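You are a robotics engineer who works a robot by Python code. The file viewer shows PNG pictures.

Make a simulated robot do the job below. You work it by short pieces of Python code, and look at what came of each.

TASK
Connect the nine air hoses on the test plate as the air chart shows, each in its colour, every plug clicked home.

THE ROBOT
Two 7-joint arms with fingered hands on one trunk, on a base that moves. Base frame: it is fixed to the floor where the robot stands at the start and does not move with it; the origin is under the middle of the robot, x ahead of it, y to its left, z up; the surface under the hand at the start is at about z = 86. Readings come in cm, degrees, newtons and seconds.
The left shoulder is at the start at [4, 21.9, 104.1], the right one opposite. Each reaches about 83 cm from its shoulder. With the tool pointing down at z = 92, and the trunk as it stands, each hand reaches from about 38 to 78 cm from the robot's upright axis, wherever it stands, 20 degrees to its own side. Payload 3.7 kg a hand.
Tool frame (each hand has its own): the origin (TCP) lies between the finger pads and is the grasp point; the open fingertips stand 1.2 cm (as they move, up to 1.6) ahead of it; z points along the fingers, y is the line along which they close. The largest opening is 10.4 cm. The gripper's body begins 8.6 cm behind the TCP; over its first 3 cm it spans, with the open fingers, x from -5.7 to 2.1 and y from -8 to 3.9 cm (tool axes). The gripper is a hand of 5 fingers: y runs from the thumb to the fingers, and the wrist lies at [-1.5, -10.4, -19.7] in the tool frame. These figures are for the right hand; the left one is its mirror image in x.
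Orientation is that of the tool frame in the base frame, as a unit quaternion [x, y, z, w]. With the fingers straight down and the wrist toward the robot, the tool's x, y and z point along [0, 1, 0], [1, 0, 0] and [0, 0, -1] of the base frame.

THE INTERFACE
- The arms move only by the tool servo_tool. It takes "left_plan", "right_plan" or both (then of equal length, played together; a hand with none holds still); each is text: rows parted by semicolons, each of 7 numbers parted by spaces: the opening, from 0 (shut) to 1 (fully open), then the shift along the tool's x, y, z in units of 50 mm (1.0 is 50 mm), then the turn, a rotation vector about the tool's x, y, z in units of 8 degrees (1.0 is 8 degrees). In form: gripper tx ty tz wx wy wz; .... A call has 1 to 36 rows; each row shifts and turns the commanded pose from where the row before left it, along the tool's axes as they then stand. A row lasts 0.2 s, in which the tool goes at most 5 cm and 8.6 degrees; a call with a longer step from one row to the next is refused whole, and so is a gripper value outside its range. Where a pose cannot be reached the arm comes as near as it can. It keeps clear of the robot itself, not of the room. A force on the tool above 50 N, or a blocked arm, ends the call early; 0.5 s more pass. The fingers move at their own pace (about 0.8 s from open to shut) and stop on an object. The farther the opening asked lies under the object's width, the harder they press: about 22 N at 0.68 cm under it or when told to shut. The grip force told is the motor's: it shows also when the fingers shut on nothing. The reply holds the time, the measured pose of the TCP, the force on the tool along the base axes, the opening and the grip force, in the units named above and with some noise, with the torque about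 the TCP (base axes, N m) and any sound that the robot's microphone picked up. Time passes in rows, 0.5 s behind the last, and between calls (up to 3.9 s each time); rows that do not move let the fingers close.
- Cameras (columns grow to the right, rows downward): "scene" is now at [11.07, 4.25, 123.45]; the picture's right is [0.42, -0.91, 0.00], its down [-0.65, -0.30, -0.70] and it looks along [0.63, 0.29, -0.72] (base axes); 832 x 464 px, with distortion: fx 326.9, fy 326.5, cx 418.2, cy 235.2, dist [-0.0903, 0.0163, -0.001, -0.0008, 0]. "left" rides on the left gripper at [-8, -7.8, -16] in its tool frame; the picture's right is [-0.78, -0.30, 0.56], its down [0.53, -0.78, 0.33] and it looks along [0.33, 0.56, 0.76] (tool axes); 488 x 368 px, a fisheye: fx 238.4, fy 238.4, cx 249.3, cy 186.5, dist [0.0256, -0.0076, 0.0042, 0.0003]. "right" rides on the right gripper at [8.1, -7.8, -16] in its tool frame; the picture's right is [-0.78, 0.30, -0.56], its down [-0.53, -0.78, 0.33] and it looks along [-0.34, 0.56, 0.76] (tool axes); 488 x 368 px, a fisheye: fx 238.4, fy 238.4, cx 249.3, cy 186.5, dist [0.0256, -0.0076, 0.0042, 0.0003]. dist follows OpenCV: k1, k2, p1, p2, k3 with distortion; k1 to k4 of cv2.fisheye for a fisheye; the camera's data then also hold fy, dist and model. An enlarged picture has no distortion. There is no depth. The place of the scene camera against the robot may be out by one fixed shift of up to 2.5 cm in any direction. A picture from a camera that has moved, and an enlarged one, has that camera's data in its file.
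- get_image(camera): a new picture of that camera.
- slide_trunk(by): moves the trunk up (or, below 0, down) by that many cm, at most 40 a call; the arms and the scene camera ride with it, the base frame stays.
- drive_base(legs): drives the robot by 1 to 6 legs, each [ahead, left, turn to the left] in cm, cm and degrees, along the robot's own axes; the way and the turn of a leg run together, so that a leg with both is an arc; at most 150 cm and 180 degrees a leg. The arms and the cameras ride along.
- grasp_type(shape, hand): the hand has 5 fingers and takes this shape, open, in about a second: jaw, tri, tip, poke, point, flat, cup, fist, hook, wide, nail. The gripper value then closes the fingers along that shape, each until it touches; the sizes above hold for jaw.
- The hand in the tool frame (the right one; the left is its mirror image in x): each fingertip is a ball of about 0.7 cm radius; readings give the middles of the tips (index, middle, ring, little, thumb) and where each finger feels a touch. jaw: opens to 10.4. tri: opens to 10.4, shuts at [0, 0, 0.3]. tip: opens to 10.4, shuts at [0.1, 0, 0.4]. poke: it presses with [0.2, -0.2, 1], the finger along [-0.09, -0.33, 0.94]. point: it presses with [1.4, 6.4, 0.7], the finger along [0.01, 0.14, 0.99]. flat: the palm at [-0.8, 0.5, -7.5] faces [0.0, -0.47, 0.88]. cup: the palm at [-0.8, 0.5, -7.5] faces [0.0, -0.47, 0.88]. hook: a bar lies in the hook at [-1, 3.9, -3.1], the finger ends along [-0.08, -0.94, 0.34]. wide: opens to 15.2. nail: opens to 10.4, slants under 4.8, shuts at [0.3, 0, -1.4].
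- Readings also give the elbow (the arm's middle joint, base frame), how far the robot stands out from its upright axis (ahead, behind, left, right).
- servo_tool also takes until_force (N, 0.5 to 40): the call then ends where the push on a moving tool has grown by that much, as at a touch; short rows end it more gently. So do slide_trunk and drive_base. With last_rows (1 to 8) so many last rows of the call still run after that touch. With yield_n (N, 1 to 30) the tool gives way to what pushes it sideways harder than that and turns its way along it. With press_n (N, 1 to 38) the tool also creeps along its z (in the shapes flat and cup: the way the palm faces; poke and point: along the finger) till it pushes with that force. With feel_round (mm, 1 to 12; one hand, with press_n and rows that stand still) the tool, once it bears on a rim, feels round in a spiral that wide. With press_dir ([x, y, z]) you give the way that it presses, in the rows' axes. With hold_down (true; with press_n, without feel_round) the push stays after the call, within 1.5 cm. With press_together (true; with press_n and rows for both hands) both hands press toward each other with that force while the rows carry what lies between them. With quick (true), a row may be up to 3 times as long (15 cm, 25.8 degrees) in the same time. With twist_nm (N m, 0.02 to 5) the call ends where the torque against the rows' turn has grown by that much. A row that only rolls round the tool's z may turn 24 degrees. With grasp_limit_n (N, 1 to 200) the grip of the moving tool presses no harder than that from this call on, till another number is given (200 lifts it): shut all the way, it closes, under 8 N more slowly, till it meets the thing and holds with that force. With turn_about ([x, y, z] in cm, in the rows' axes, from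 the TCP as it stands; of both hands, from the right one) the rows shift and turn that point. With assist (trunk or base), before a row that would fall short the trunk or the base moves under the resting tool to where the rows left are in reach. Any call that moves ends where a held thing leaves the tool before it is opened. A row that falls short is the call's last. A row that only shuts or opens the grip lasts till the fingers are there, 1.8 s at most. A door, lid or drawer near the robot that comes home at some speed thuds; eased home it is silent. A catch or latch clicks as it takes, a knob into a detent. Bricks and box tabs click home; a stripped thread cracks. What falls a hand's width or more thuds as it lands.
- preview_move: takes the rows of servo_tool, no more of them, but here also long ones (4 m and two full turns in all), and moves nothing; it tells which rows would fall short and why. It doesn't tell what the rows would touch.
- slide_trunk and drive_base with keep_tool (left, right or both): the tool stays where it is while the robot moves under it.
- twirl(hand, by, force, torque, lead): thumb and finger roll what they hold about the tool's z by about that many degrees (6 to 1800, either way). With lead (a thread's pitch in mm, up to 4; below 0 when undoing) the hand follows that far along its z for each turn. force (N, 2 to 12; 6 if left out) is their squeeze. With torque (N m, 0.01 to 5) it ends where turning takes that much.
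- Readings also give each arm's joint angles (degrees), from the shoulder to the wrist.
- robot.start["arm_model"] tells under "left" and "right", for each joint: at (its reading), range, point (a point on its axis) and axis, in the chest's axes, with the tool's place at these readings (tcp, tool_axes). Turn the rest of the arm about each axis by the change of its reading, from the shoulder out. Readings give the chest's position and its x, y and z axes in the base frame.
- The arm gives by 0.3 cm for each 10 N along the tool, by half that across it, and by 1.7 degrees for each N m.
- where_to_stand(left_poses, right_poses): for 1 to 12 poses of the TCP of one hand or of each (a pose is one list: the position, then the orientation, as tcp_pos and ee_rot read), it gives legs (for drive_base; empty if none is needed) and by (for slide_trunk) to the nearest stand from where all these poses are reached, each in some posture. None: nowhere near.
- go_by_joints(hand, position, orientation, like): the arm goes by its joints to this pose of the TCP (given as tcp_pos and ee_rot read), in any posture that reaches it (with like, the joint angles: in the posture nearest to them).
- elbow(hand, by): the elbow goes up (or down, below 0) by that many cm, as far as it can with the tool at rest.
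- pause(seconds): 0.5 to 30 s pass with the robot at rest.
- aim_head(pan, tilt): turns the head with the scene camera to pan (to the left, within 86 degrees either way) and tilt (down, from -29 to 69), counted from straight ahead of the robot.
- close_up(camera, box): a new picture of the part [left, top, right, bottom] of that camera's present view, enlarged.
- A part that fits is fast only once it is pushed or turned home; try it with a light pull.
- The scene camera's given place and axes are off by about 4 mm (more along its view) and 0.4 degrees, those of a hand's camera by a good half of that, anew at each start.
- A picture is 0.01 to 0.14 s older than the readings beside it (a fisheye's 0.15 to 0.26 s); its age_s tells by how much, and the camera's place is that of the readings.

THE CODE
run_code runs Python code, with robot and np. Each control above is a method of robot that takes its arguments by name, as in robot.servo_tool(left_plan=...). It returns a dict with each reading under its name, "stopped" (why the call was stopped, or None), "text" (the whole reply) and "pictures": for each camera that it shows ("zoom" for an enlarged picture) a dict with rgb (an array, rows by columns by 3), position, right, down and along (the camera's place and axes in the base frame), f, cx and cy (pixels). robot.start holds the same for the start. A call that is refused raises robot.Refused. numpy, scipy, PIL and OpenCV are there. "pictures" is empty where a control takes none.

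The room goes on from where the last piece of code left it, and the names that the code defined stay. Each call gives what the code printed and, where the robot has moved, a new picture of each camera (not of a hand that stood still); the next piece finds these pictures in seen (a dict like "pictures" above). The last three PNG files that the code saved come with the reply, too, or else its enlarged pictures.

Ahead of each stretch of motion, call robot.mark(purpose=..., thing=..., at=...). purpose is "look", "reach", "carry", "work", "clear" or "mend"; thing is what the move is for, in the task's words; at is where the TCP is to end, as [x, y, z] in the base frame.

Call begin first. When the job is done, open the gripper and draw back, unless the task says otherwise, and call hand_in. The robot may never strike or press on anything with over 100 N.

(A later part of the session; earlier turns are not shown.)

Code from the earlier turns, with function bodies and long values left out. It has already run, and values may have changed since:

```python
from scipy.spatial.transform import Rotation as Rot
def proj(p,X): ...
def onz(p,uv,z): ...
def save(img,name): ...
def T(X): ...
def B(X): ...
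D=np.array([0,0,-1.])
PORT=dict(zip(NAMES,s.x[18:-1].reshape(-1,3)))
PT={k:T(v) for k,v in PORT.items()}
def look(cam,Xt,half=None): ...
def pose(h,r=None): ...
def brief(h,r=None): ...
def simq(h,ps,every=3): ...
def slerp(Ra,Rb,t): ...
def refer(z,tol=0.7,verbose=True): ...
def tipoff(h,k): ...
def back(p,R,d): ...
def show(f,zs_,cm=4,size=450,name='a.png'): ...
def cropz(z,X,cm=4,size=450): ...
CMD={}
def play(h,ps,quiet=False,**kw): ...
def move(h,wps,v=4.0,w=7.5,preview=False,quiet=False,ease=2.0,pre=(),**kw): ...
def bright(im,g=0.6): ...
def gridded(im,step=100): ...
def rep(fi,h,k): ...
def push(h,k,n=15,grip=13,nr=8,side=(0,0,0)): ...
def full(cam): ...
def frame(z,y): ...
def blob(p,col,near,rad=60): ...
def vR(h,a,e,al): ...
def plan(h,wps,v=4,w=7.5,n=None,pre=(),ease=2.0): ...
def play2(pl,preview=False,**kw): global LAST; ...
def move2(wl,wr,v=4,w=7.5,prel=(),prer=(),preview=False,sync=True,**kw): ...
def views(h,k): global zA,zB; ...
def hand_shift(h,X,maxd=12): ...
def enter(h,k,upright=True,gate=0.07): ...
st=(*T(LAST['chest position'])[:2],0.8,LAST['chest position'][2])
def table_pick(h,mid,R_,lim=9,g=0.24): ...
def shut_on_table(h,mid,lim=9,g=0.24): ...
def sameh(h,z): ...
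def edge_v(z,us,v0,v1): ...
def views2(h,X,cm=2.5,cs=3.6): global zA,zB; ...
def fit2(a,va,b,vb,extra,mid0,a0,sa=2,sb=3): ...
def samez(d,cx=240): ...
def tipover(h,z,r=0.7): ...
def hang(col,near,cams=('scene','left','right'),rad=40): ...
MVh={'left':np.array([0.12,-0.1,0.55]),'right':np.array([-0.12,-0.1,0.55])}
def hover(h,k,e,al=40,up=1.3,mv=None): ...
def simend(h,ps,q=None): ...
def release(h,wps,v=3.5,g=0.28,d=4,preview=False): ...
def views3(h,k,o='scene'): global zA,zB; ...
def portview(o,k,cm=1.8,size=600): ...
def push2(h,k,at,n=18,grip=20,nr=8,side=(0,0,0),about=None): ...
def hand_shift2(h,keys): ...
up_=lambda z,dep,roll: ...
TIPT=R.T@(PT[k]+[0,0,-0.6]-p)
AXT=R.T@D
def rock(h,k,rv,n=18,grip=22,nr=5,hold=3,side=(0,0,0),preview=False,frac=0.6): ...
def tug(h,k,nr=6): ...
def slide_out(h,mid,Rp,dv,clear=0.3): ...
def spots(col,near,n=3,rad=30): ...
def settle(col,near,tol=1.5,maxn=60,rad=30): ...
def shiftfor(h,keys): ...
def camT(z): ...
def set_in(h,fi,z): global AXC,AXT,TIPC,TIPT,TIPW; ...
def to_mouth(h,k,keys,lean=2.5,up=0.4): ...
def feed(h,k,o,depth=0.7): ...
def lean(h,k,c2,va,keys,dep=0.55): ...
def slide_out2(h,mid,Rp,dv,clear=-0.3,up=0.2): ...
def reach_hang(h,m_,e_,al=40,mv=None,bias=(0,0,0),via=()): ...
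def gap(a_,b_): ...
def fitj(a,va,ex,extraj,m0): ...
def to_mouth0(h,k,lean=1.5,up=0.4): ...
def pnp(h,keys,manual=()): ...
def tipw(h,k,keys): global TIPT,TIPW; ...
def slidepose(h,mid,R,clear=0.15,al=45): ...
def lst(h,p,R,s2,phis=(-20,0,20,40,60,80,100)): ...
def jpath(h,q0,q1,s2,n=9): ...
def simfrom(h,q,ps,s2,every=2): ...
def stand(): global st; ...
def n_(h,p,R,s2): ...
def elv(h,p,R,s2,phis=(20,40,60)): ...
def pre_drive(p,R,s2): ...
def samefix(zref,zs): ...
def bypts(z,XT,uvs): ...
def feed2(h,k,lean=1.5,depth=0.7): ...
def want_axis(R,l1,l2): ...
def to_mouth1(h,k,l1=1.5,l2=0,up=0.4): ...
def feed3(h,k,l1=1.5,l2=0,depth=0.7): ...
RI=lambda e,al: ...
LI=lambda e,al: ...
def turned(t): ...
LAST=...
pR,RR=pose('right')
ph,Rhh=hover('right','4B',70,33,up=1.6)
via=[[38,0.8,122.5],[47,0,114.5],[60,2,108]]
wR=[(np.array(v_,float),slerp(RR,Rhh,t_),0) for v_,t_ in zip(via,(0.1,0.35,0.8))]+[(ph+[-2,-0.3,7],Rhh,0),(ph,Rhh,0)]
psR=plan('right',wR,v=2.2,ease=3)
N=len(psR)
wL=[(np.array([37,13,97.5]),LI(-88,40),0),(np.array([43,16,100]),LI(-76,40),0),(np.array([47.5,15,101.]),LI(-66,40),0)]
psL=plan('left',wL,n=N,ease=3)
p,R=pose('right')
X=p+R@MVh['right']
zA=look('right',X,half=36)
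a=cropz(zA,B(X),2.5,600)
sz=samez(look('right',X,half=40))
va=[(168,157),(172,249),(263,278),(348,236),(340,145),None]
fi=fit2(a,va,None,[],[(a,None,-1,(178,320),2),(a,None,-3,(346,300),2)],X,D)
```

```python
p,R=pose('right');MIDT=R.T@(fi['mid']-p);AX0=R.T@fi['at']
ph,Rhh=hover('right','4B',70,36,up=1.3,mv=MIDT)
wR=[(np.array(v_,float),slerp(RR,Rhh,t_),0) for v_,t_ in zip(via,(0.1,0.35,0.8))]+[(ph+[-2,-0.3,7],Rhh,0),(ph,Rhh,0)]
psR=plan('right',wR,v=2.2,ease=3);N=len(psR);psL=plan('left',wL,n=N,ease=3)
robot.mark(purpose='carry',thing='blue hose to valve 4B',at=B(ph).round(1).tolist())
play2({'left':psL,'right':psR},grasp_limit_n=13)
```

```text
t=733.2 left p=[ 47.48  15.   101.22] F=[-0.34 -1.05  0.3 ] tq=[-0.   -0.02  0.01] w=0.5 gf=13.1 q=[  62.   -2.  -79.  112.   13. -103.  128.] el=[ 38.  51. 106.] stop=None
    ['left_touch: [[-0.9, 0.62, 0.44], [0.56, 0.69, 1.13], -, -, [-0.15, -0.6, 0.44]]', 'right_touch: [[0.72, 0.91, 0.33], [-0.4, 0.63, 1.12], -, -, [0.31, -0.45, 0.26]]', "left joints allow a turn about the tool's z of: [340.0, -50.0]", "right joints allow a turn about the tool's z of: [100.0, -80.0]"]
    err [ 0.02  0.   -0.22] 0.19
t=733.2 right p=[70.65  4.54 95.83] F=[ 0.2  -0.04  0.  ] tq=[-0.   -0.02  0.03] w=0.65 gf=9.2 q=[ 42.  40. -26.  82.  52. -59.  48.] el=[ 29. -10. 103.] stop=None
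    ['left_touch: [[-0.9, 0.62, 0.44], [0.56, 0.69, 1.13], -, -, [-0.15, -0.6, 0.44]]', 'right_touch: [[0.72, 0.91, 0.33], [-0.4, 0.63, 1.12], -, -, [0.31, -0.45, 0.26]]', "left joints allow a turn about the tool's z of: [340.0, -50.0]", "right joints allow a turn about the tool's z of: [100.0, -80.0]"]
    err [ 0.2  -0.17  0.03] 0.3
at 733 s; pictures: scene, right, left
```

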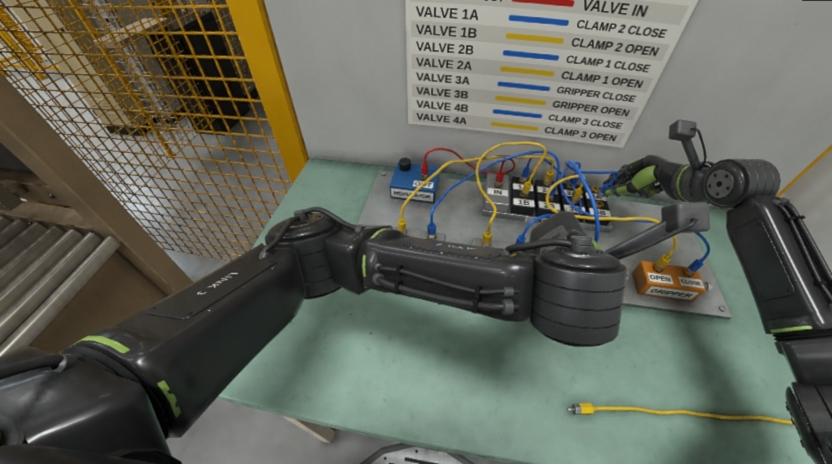

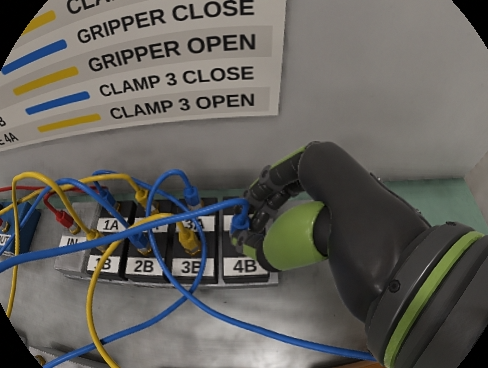

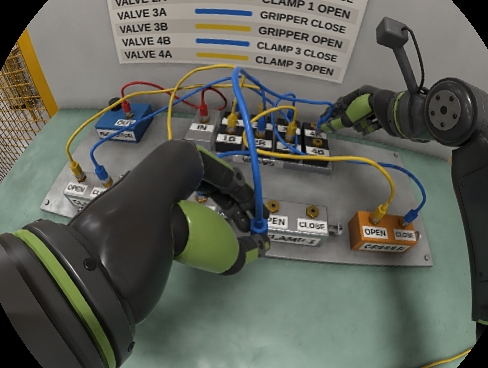

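```python
a,b=views3('right','4B','scene')
zl=refer(look('left',PT['4B']+[0,0,2],half=30));c=cropz(zl,B(PT['4B']+[0,0,2.5]),3.6,600);save(gridded(bright(c['rgb'],.7)),'b.png')
print(LAST['right_fingertips'],LAST['left_fingertips'])
```

```text
refer ['4A', '4B'] shift [0.03 0.04 0.01] rest 0.0
refer ['4B'] shift [ 0.05 -0.05  0.08] rest 0.0
[[0.84, 1.31, 0.38], [-0.88, 0.94, 0.28], [-2.54, -0.42, -6.57], [-3.71, -0.55, -7.08], [0.17, -0.97, 0.25]] [[-0.91, 1.03, 0.49], [0.98, 0.89, 0.36], [2.51, -0.39, -6.6], [3.73, -0.52, -7.13], [0.01, -1.16, 0.21]]
at 733 s; pictures: a.png, b.png
```

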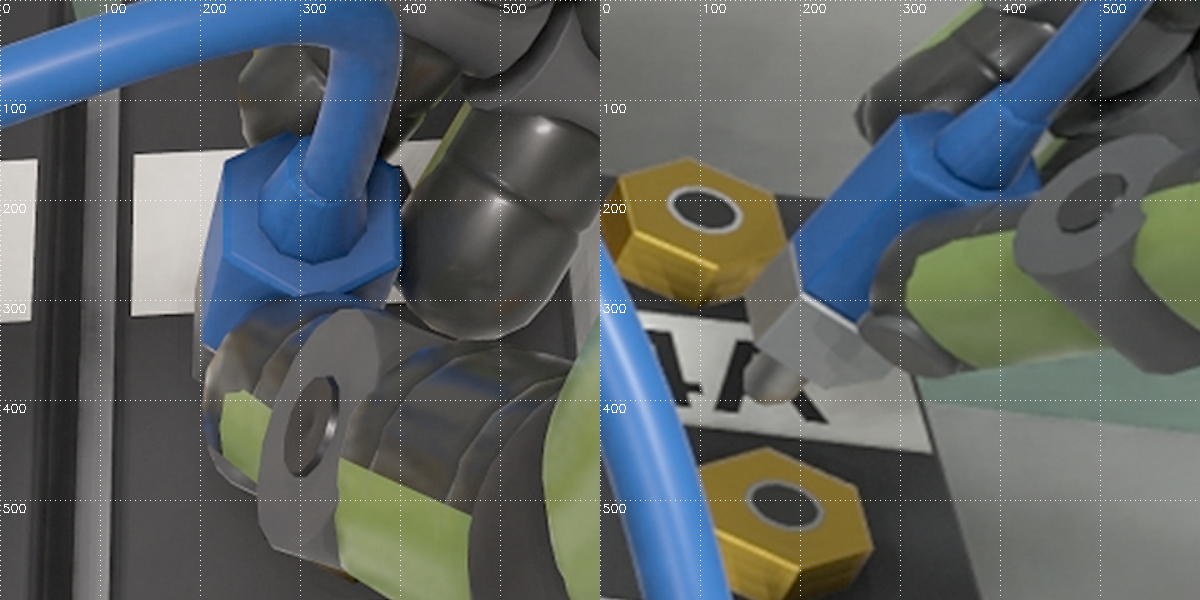

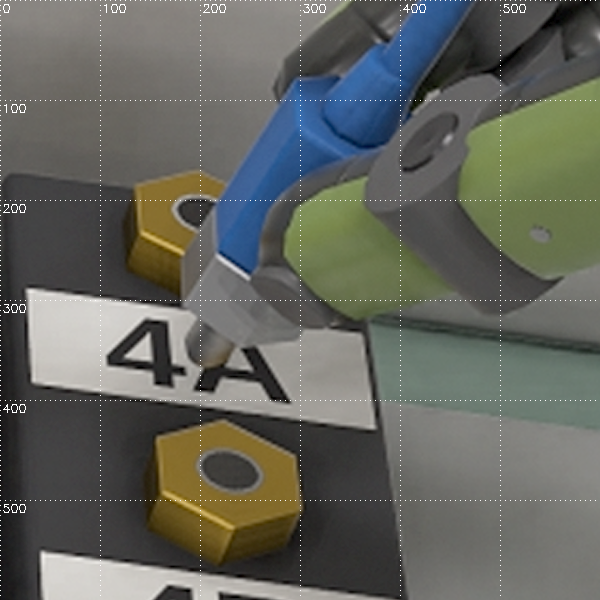

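```python
p,R=pose('right');X=p+R@MIDT
va=[(224,163),(222,254),(310,293),(400,257),(400,168),None]
fi=fit2(a,va,b,[(350,110),(303,116),(305,172),None,None,None],[(b,0.75,None,(172,378),3),(c,0.75,None,(209,345),3),(a,None,-1,(203,345),2)],X,D);rep(fi,'right','4B')
show(fi,[a,b,c],cm=2.6,size=500)
```

```text
cost 51.0 axis [ 0.11  0.16 -0.98] | tool mid [0.13 0.57 1.21] axis [-0.43  0.05  0.9 ] | tip-port [0.55 0.59 1.01]
at 733 s; pictures: a.png
```

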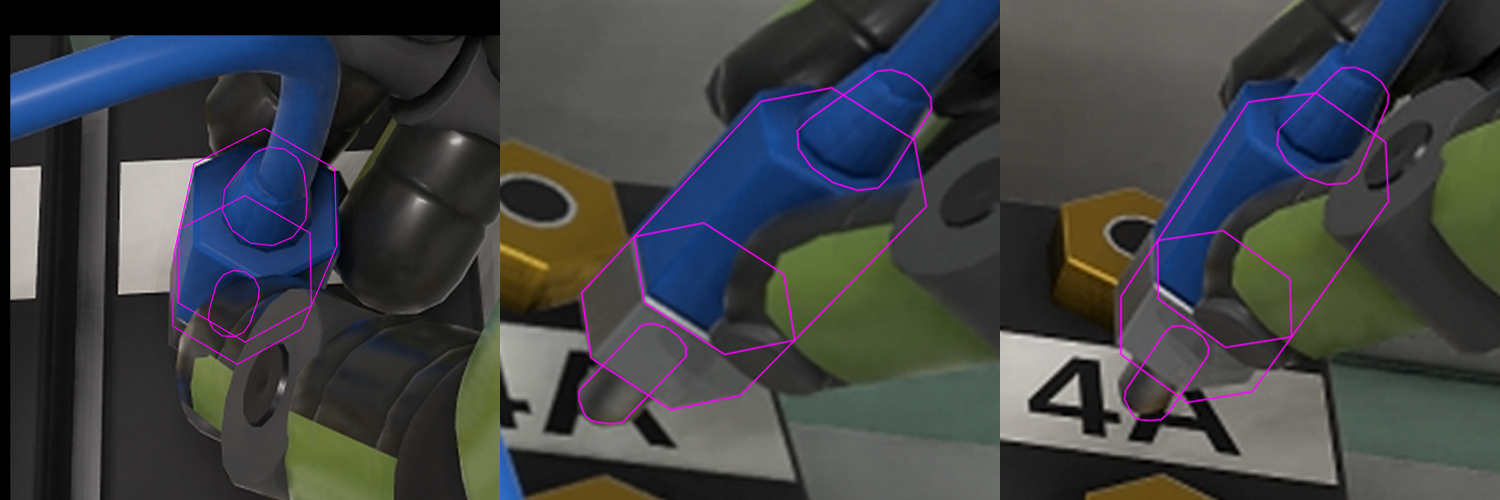

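```python
P1=T(onz(c,np.array([222,527.]),91.66))
for zz in (90.7,90.8,90.9,91.0): print(zz,proj(c,B([P1[0],P1[1],zz])))
zs_=refer(look('scene',[72,6,91],half=36));zl2=refer(look('left',[72,6,91],half=26));zr=look('right',[71,6,91],half=50)
cs=[cropz(z_,B([71,6,91]),5.5,660) for z_ in (zs_,zl2,zr)]
save(np.hstack([gridded(bright(x['rgb'],.8)) for x in cs]),'a.png')
```

```text
90.7 [196.52 588.09]
90.8 [199.13 581.83]
90.9 [201.75 575.55]
91.0 [204.38 569.24]
refer ['4A', '4B'] shift [0.03 0.04 0.01] rest 0.0
refer ['4B'] shift [ 0.05 -0.05  0.08] rest 0.0
at 733 s; pictures: a.png
```

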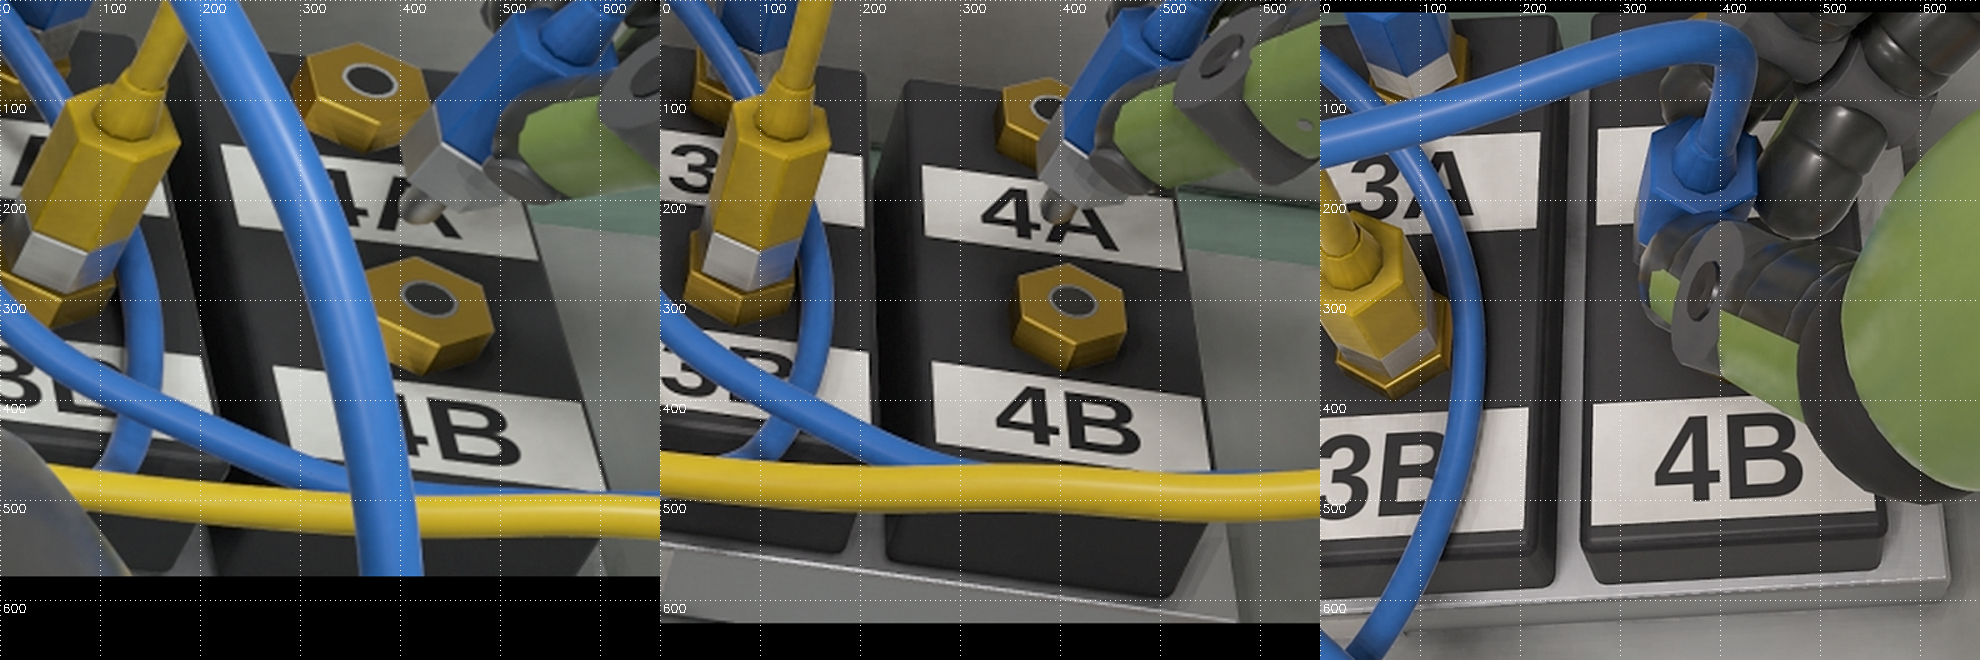

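```python
us=np.array([(221,145),(243,220),(273,366),(297,449)],float);ul=np.array([(261,165),(265,236),(272,362),(276,443)],float);ur=np.array([(278,129),(276,224),(273,404),(271,525)],float)
for zz in (91.0,91.1):
    A1=T(onz(cs[0],us,zz));A2=T(onz(cs[1],ul,zz));print(zz,A1,A2)
LAB4=(T(onz(cs[0],us,91.08))+T(onz(cs[1],ul,91.08)))/2
zr2=bypts(cs[2],LAB4,ur);fx=samefix(cs[2],zr2);a2=fx(a)
ex=[(b,0.75,None,(172,378),3),(c,0.75,None,(209,345),3),(a2,None,-1,(203,345),2)]
fi=fit2(a2,va,b,[(350,110),(303,116),(305,172),None,None,None],ex,X,D);rep(fi,'right','4B')
show(fi,[a2,b,c],cm=2.6,size=500)
```

```text
91.0 [[74.89  6.94 91.  ]
 [73.22  6.87 91.  ]
 [70.08  6.94 91.  ]
 [68.39  6.87 91.  ]] [[74.92  6.98 91.  ]
 [73.09  6.97 91.  ]
 [70.06  6.96 91.  ]
 [68.25  6.96 91.  ]]
91.1 [[74.76  7.   91.1 ]
 [73.1   6.93 91.1 ]
 [69.96  6.99 91.1 ]
 [68.28  6.93 91.1 ]] [[74.78  7.01 91.1 ]
 [72.96  7.   91.1 ]
 [69.95  6.99 91.1 ]
 [68.14  6.99 91.1 ]]
ref shift [[0.1, 0.11, 0.07], [0.16, 0.06, 0.08], [0.14, 0.09, 0.06], [0.2, 0.05, 0.06]]
cost 28.3 axis [ 0.07  0.16 -0.99] | tool mid [0.2  0.6  1.22] axis [-0.44  0.02  0.9 ] | tip-port [0.51 0.64 1.04]
at 733 s; pictures: a.png
```

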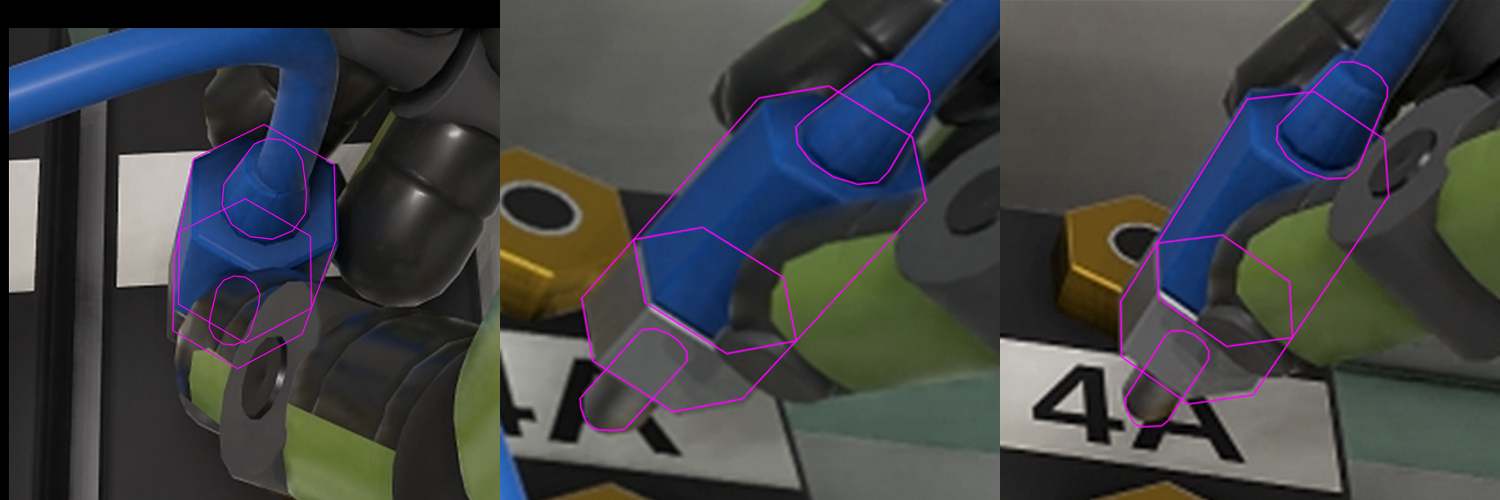

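```python
exj=[(b,-2.6,0,(303,116),3),(b,-2.6,1,(305,172),3),(b,-0.78,0,(190,240),3),(b,-0.78,1,(203,292),3),(b,0,0,(146,300),3),(b,0,1,(160,347),3),(c,-2.6,0,(298,78),3),(c,-2.6,1,(297,122),3),(c,-0.78,0,(219,203),3),(c,-0.78,1,(218,254),3)]
fi=fitj(a2,va,ex,exj,X);rep(fi,'right','4B');show(fi,[a2,b,c],cm=2.6,size=500)
set_in('right',fi,a2)
p,R=pose('right');dR=Rot.from_rotvec(np.cross(R@AXT,want_axis(R,1.5,0))).as_matrix();q_=PT['4B']+[0,0,0.4]-dR@R@TIPT;print(q_,simend('right',[(q_,dR@R,0)]))
```

```text
cost 47.0 axis [ 0.04  0.16 -0.99] | tool mid [0.24 0.52 1.13] axis [-0.45 -0.01  0.89] | tip-port [0.35 0.66 1.12]
[70.34  4.41 95.24] (True, array([ 44.,  40., -30.,  85.,  43., -63.,  50.]), 52, array([ 30., -10., 103.]))
at 733 s; pictures: a.png
```

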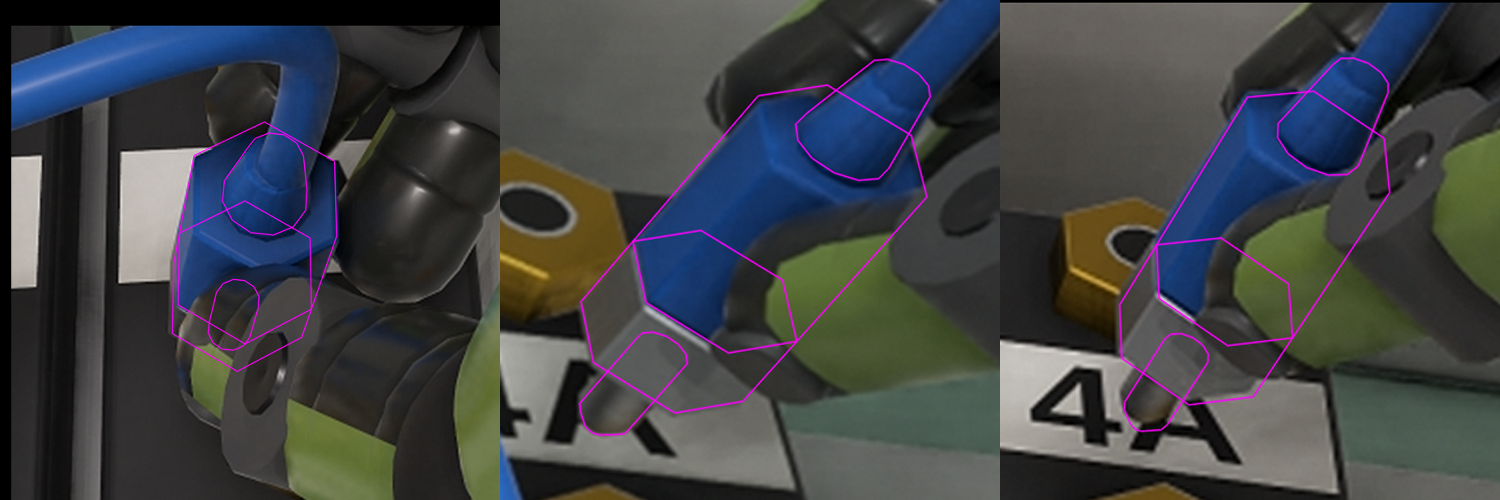

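```python
to_mouth1('right','4B',1.5,0,up=0.4)
p,R=pose('right');MIDT=TIPT-2.3*AXT
a,b=views3('right','4B','scene')
zl=refer(look('left',PT['4B']+[0,0,2],half=30));c=cropz(zl,B(PT['4B']+[0,0,2]),3.6,600)
zr=look('right',[71,6,91],half=50);cr=cropz(zr,B([71,6,91]),5.5,600)
save(np.hstack([gridded(bright(c['rgb'],.7)),gridded(bright(cr['rgb'],.8))]),'b.png');print(proj(cr,B(LAB4)))
```

```text
t=734.6 right p=[70.34  4.57 95.29] F=[ 1.61 -0.15 -0.2 ] tq=[-0.01  0.01 -0.01] w=0.82 gf=9.1 q=[ 44.  40. -30.  86.  43. -64.  50.] el=[ 29. -10. 103.] stop=None
    ['left_touch: [[-0.86, 0.5, 0.35], [0.54, 0.7, 1.11], -, -, [-0.14, -0.71, 0.39]]', 'right_touch: [[0.66, 0.92, 0.32], [-0.48, 0.58, 1.12], -, -, [0.23, -0.39, 0.27]]', "right joints allow a turn about the tool's z of: [100.0, -90.0]"]
    err [ 0.12 -0.26 -0.03] 0.14
[0.   0.14 0.45]
refer ['4A', '4B'] shift [0.02 0.03 0.  ] rest 0.01
refer ['4A', '4B'] shift [ 0.05 -0.    0.06] rest 0.01
[[251.54 110.53]
 [250.1  192.24]
 [242.01 353.77]
 [239.63 457.22]]
at 735 s; pictures: scene, right, a.png, b.png
```

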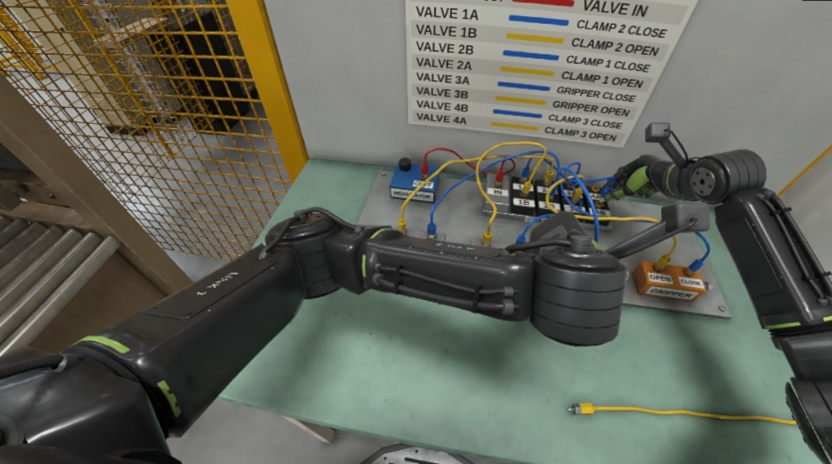

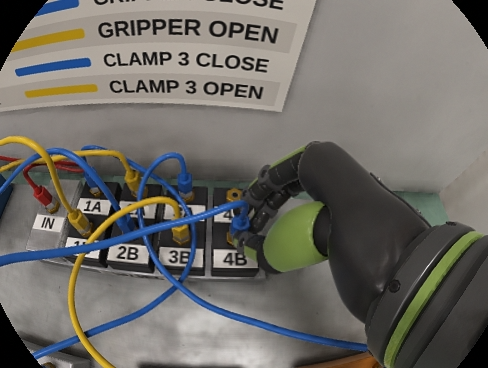

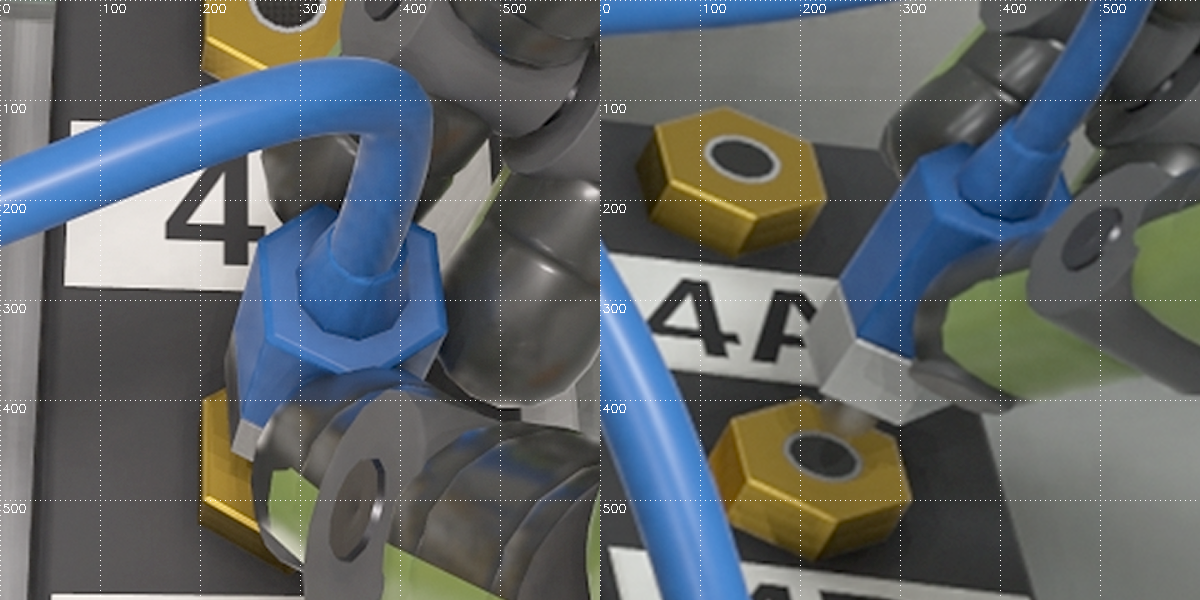

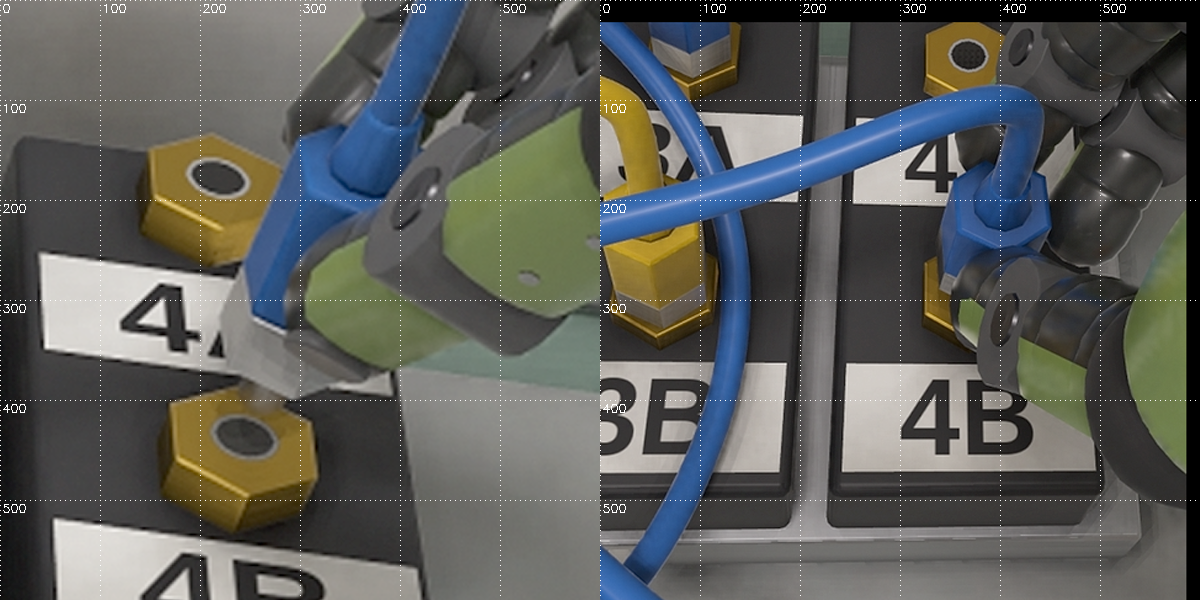

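```python
cr2=bypts(cr,LAB4,np.array([(257,118),(253,203),(245,363),(242,472)],float));a2=samefix(cr,cr2)(a)
p,R=pose('right');X=p+R@MIDT
va=[(260,238),(268,340),(362,378),(447,331),(437,236),None]
ex=[(b,0.75,None,(251,420),3),(c,0.75,None,(259,398),3),(a2,-0.78,-1,(243,419),3),(a2,0,-1,(232,448),3)]
exj=[(b,-2.6,0,(320,160),3),(b,-0.78,0,(238,280),3),(b,-0.78,1,(257,338),3),(b,0,0,(206,340),3),(b,0,1,(222,390),3),(b,0,2,(298,424),3),(c,-2.6,0,(301,138),3),(c,-2.6,1,(302,195),3),(c,-0.78,0,(243,268),3),(c,-0.78,1,(252,316),3),(c,0,0,(220,312),3),(c,0,1,(226,360),3)]
fi=fitj(a2,va,ex,exj,X);rep(fi,'right','4B');show(fi,[a2,b,c],cm=2.6,size=500)
```

```text
ref shift [[0.12, 0.11, 0.07], [0.18, 0.06, 0.09], [0.14, 0.06, 0.05], [0.22, 0.05, 0.06]]
cost 26.0 axis [ 0.08  0.02 -1.  ] | tool mid [0.01 0.38 1.05] axis [-0.4   0.03  0.91] | tip-port [-0.08  0.04  0.42]
at 735 s; pictures: a.png
```

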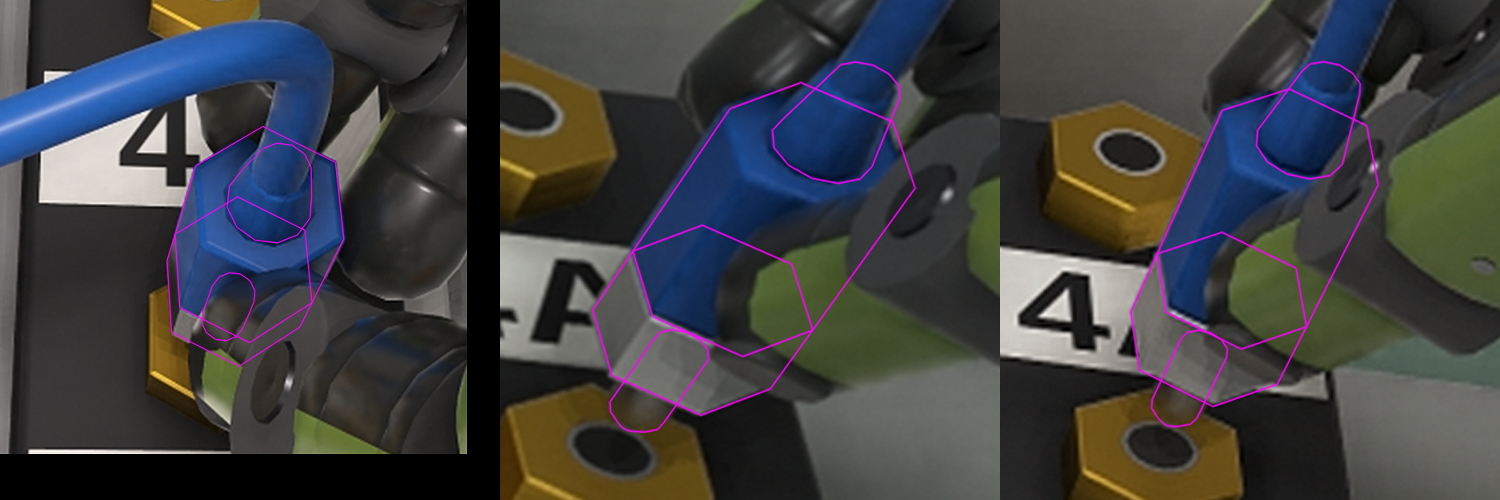

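```python
set_in('right',fi,a2);feed3('right','4B',1.5,0)
if tipoff('right','4B')[2]<-0.15:
    print(push('right','4B',n=15,grip=14))
```

```text
t=736.5 right p=[70.57  4.33 94.44] F=[ 0.89 -0.61  0.5 ] tq=[-0.01 -0.04  0.  ] w=0.68 gf=11.2 q=[ 46.  39. -31.  83.  43. -66.  49.] el=[ 30.  -9. 104.] stop=stopped in row 6 (right hand): the force on the tool changed by as much as was asked; the commanded pose now lies on the row's line, as far along as the tool got
    ['left_touch: [[-0.83, 0.55, 0.41], [0.49, 0.62, 1.11], -, -, [-0.12, -0.65, 0.34]]', 'right_touch: [[0.62, 0.89, 0.41], [-0.4, 0.56, 0.97], -, -, [0.32, -0.35, 0.24]]', "right joints allow a turn about the tool's z of: [100.0, -90.0]", "stopped in row 6 (right hand): the force on the tool changed by as much as was asked; the commanded pose now lies on the row's line, as far along as the tool got"]
    err [ 0.16  0.03 -0.26] 0.32
tip-port [-0.03 -0.26 -0.47]
t=738.7 right p=[70.56  4.3  93.65] F=[ 0.92 -1.84  9.9 ] tq=[ 0.06 -0.03 -0.01] w=0.77 gf=14.2 q=[ 45.  38. -31.  82.  42. -64.  48.] el=[ 30.  -9. 104.] stop=None
    ['left_mean force: [-0.29, -0.09, -0.39]', 'left_touch: [[-0.76, 0.55, 0.45], [0.51, 0.54, 1.17], -, -, [-0.12, -0.77, 0.39]]', 'right_mean force: [-0.02, -1.4, 8.89]', 'right_touch: [[0.95, 0.93, 0.26], [-0.38, 0.52, 1.01], -, -, [0.45, -0.38, 0.31]]', "right joints allow a turn about the tool's z of: [100.0, -90.0]", 'heard: snap']
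    err [0.01 0.03 0.79] 0.57
tip-port [-0.   -0.29 -1.25] [[1.02, 1.33, 0.33], [-0.71, 0.8, 0.29], [-2.54, -0.42, -6.57], [-3.71, -0.55, -7.08], [0.13, -0.88, 0.19]]
True
at 739 s; pictures: scene, right
```

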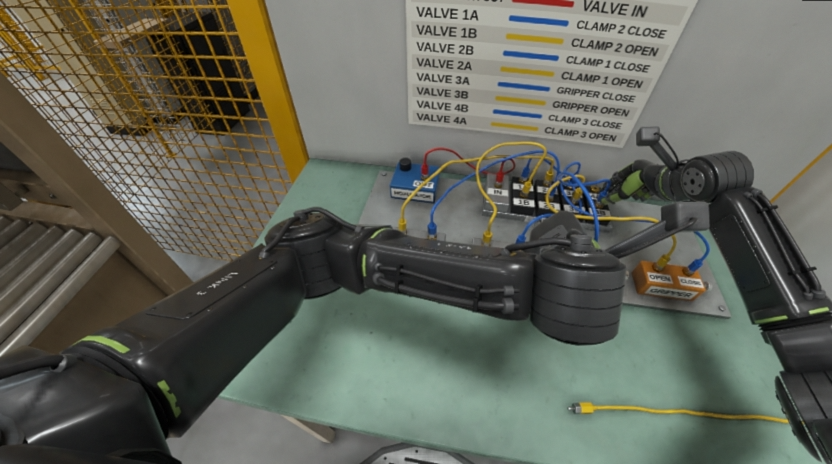

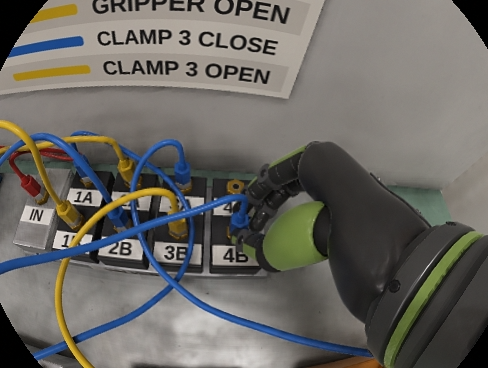

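```python
print(tug('right','4B',5))
a,b=views3('right','4B','left')
```

```text
t=740.0 right p=[70.57  4.43 93.83] F=[ 0.17 -2.49 -6.7 ] tq=[-0.09  0.02 -0.07] w=0.73 gf=14.3 q=[ 46.  38. -31.  82.  42. -66.  49.] el=[ 30.  -9. 104.] stop=None
    ['left_mean force: [-0.08, -0.05, -0.41]', 'left_touch: [[-0.77, 0.58, 0.44], [0.44, 0.79, 1.03], -, -, [-0.09, -0.75, 0.46]]', 'right_mean force: [0.6, -1.64, -1.18]', 'right_touch: [[0.74, 0.9, 0.26], [-0.46, 0.62, 1.14], -, -, [0.26, -0.42, 0.27]]', "right joints allow a turn about the tool's z of: [100.0, -90.0]"]
    err [-0.01 -0.12 -0.18] 0.93
tip-port [-0.04 -0.18 -1.08]
-6.7
at 740 s; pictures: scene, a.png
```

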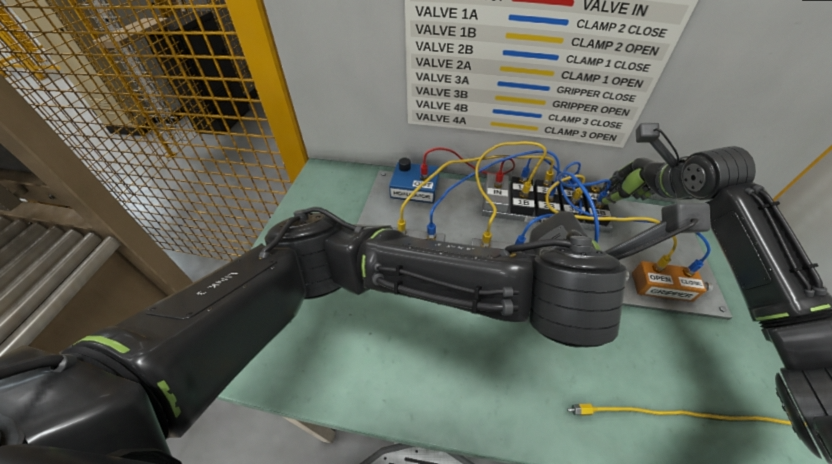

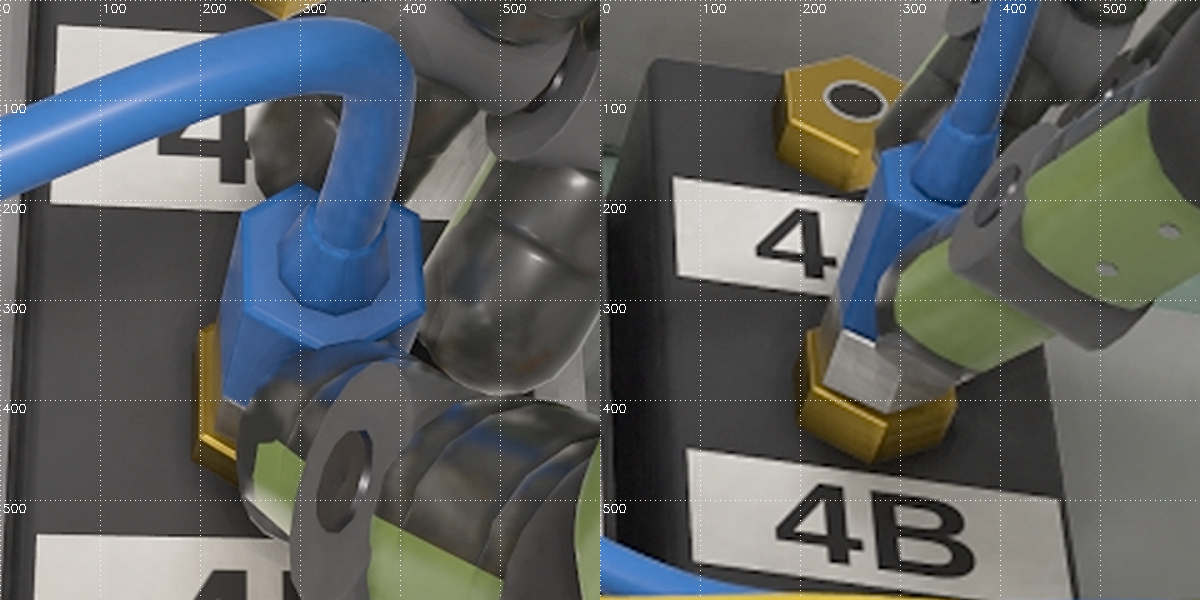

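```python
SR=(5.4,15.5,-10.3,120.3)
pL,RL=pose('left')
for s2 in (st,(6,24,-5,120.3),SR): print(n_('left',pL,RL,s2), lst('left',pL,RL,s2,phis=(20,40,60)))
CMD.pop('right',None);p,R=pose('right')
pw=np.array([67,-1,104.5]);Rw=RI(78,30)
robot.mark(purpose='clear',thing='plug in valve 4B',at=B(pw).round(1).tolist())
move('right',[(back(p,R,4),R,0.26),(pw,Rw,0.3)],v=2.5,pre=(0.26,0.26))
```

```text
10..110 20 [32, -14, -58, 112, -16, -101, 93] el[27, 44, 95] | 40 [46, -7, -68, 112, -2, -104, 110] el[34, 48, 99] | 60 [62, -2, -79, 112, 13, -102, 128] el[38, 50, 106]
0..110 20 [28, -1, -49, 128, -12, -105, 88] el[28, 42, 93] | 40 [42, 9, -60, 128, 1, -107, 107] el[34, 47, 98] | 60 [58, 16, -73, 128, 13, -105, 126] el[39, 50, 104]
- 
t=744.0 right p=[ 66.8   -1.07 104.72] F=[-0.16 -0.27 -0.1 ] tq=[ 0.01 -0.03 -0.05] w=2.83 gf=0.1 q=[ 50.  49. -21.  86.  64. -74.  36.] el=[ 28. -13. 108.] stop=None
    ['left_touch: [[-0.72, 0.63, 0.41], [0.48, 0.73, 1.06], -, -, [-0.14, -0.72, 0.41]]', "right joints allow a turn about the tool's z of: [110.0, -80.0]"]
    err [ 0.2   0.07 -0.22] 0.25
at 744 s; pictures: scene, right
```

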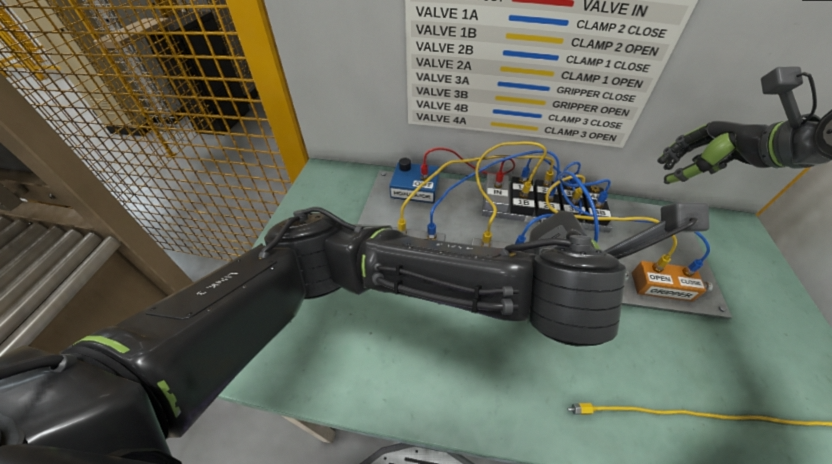

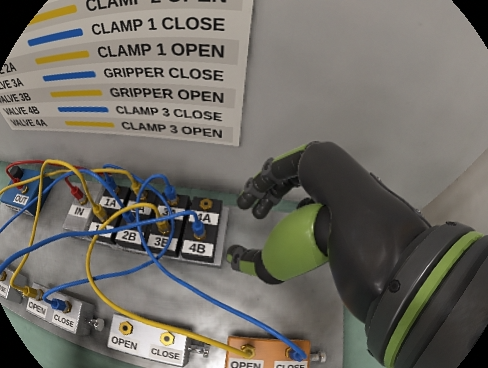

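```python
for pt,e_ in (([53,10,99.5],-62),([54,9,99],-62),([54,9,99],-66),([55,8,99],-64)):
    print(pt,e_,[n_('left',np.array(pt,float),LI(e_,40),s2) for s2 in (st,(6,24,-5,120.3),SR)],lst('left',np.array(pt,float),LI(e_,40),SR,phis=(40,60)))
print(n_('right',*pose('right'),SR))
p,R=pose('left');X=p+R@MVh['left']
zA=look('left',X,half=36);a=cropz(zA,B(X),2.5,600)
zB=refer(look('right',X,half=30)) if 0<proj(full('right'),B(X))[1]<368 else None
save(gridded(bright(a['rgb'],.6)),'a.png');print(LAST['left_fingertips'],proj(full('right'),B(X)))
```

```text
[53, 10, 99.5] -62 ['30..120', '0..110', '-10..110'] 40 [38, 18, -50, 126, 1, -101, 106] el[34, 41, 97] | 60 [53, 28, -66, 126, 13, -99, 124] el[39, 45, 104]
[54, 9, 99] -62 ['40..120', '10..110', '-10..110'] 40 [38, 17, -50, 123, 1, -99, 106] el[34, 41, 97] | 60 [54, 26, -67, 123, 12, -97, 124] el[39, 44, 104]
[54, 9, 99] -66 ['30..130', '0..120', '-10..110'] 40 [38, 19, -49, 123, 4, -96, 102] el[34, 41, 97] | 60 [53, 28, -66, 123, 14, -93, 120] el[39, 45, 104]
[55, 8, 99] -64 ['40..120', '10..120', '-10..110'] 40 [39, 17, -50, 120, 3, -96, 104] el[35, 40, 97] | 60 [54, 26, -67, 120, 13, -94, 122] el[39, 44, 104]
-10..130
[[-0.84, 0.99, 0.48], [0.98, 0.89, 0.36], [2.51, -0.39, -6.6], [3.73, -0.52, -7.13], [0.01, -1.16, 0.21]] [ 57.46 395.53]
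at 744 s; pictures: a.png
```

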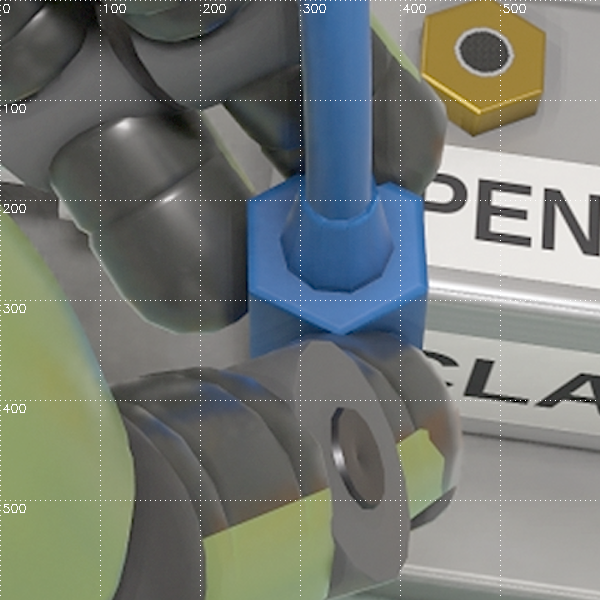

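```python
fi=fit2(a,[(249,200),(247,294),(338,334),(427,292),(422,198),None],None,[],[(a,None,-1,(251,352),2),(a,None,-3,(424,345),2)],X,D);rep(fi,'left','C3C')
p,R=pose('left');MIDT=R.T@(fi['mid']-p)
ph,Rhh=hover('left','C3C',-64,40,up=2.8,mv=MIDT)
wL=[(np.array([53,9.8,100]),LI(-65,40),0),(ph,Rhh,0)]
psL=plan('left',wL,v=1.8,ease=3);simq('left',psL,3);play2({'left':psL},True)
```

```text
cost 3.7 axis [-0.   -0.11 -0.99] | tool mid [-0.04 -0.36  0.72] axis [ 0.56 -0.05  0.82] | tip-port [-8.95  7.5   6.72]
0 True [  62.   -3.  -79.  112.   13. -102.  128.] [ 39.  50. 106.]
3 True [ 63.  -6. -78. 102.  13. -98. 127.] [ 39.  48. 106.]
6 True [ 64. -11. -78.  90.  13. -90. 126.] [ 39.  46. 107.]
9 True [ 64. -14. -79.  80.  12. -84. 125.] [ 38.  44. 107.]
10 True [ 64. -14. -79.  79.  12. -83. 125.] [ 38.  44. 107.]
11 rows ['every row is in reach']
at 744 s; pictures: scene
```

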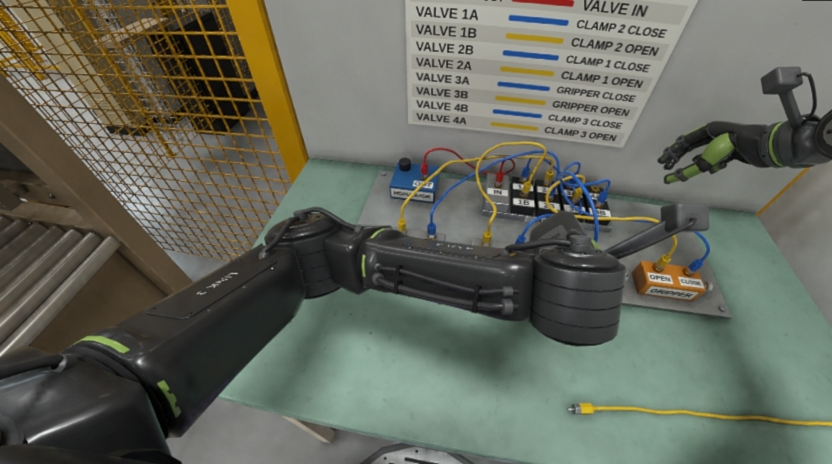

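```python
robot.mark(purpose='carry',thing='blue hose to clamp 3 close',at=B(ph).round(1).tolist())
play('left',psL)
pl0=pose('left');pr0=pose('right')
LAST=robot.drive_base(legs=[[0.7,-16.6,-10.8]],keep_tool='both');CMD.clear();stand();brief('left');brief('right')
print(pose('left')[0]-pl0[0],pose('right')[0]-pr0[0])
```

```text
t=746.9 left p=[56.41  7.17 97.7 ] F=[ 0.27  0.76 -0.3 ] tq=[ 0.03 -0.02  0.01] w=0.41 gf=13.2 q=[ 73. -13. -88.  79.  21. -81. 135.] el=[ 40.  45. 112.] stop=None
    ['left_touch: [[-0.78, 0.56, 0.43], [0.46, 0.71, 1.11], -, -, [-0.08, -0.79, 0.33]]', "left joints allow a turn about the tool's z of: [190.0, -40.0]"]
    err [ 0.    0.1  -0.39] 0.25
stand [ 5.27 15.28] (np.float64(5.932900670373052), np.float64(14.982736386771508), -10.16, np.float64(120.63))
t=750.7 left p=[56.36  7.2  97.72] F=[ 0.66 -1.17 -0.4 ] tq=[ 0.02 -0.    0.01] w=0.41 gf=12.9 q=[ 72.  29. -87. 118.  21. -86. 138.] el=[ 43.  45. 112.] stop=None
    ['left_touch: [[-0.79, 0.47, 0.38], [0.55, 0.69, 1.08], -, -, [-0.09, -0.65, 0.41]]']
t=750.7 right p=[ 66.86  -1.05 104.72] F=[-0.99 -0.29 -0.1 ] tq=[ 0.02  0.03 -0.04] w=2.83 gf=0.0 q=[ 61.  19. -39.  83.  46. -76.  51.] el=[ 31. -21. 107.] stop=None
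    ['left_touch: [[-0.79, 0.47, 0.38], [0.55, 0.69, 1.08], -, -, [-0.09, -0.65, 0.41]]']
[-0.04  0.03  0.02] [ 0.05  0.04 -0.02]
at 751 s; pictures: scene, left
```

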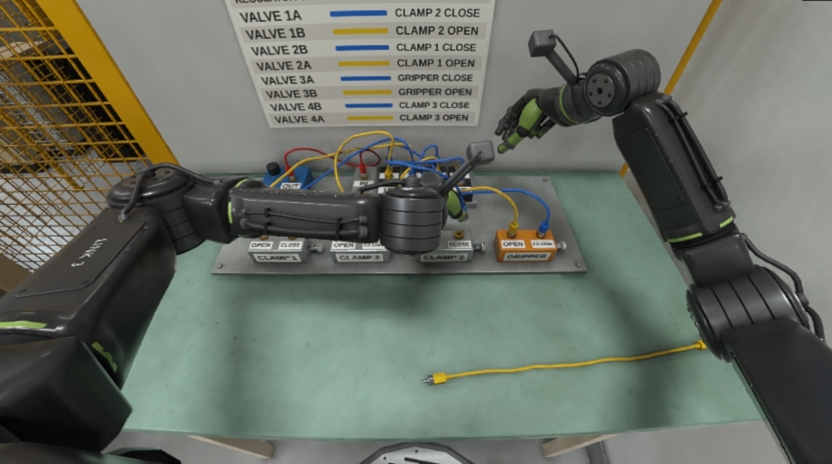

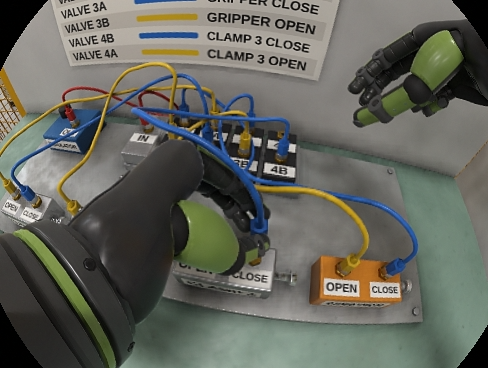

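```python
a,b=views3('left','C3C','right')
zs_=refer(look('scene',PT['C3C']+[0,0,3],half=45));c=cropz(zs_,B(PT['C3C']+[0,0,3]),4.2,600)
zr=look('left',PT['C3C']+[-1,0,0],half=50);cr=cropz(zr,B(PT['C3C']+[-1,0,0]),5,600)
save(np.hstack([gridded(bright(c['rgb'],.7)),gridded(bright(cr['rgb'],.8))]),'b.png');print(proj(cr,PORT['C3C']),proj(b,PORT['C3C']))
```

```text
refer ['C3C'] shift [-0.02 -0.02 -0.02] rest 0.0
[309.05 239.33] [440.52 247.34]
at 751 s; pictures: a.png, b.png
```

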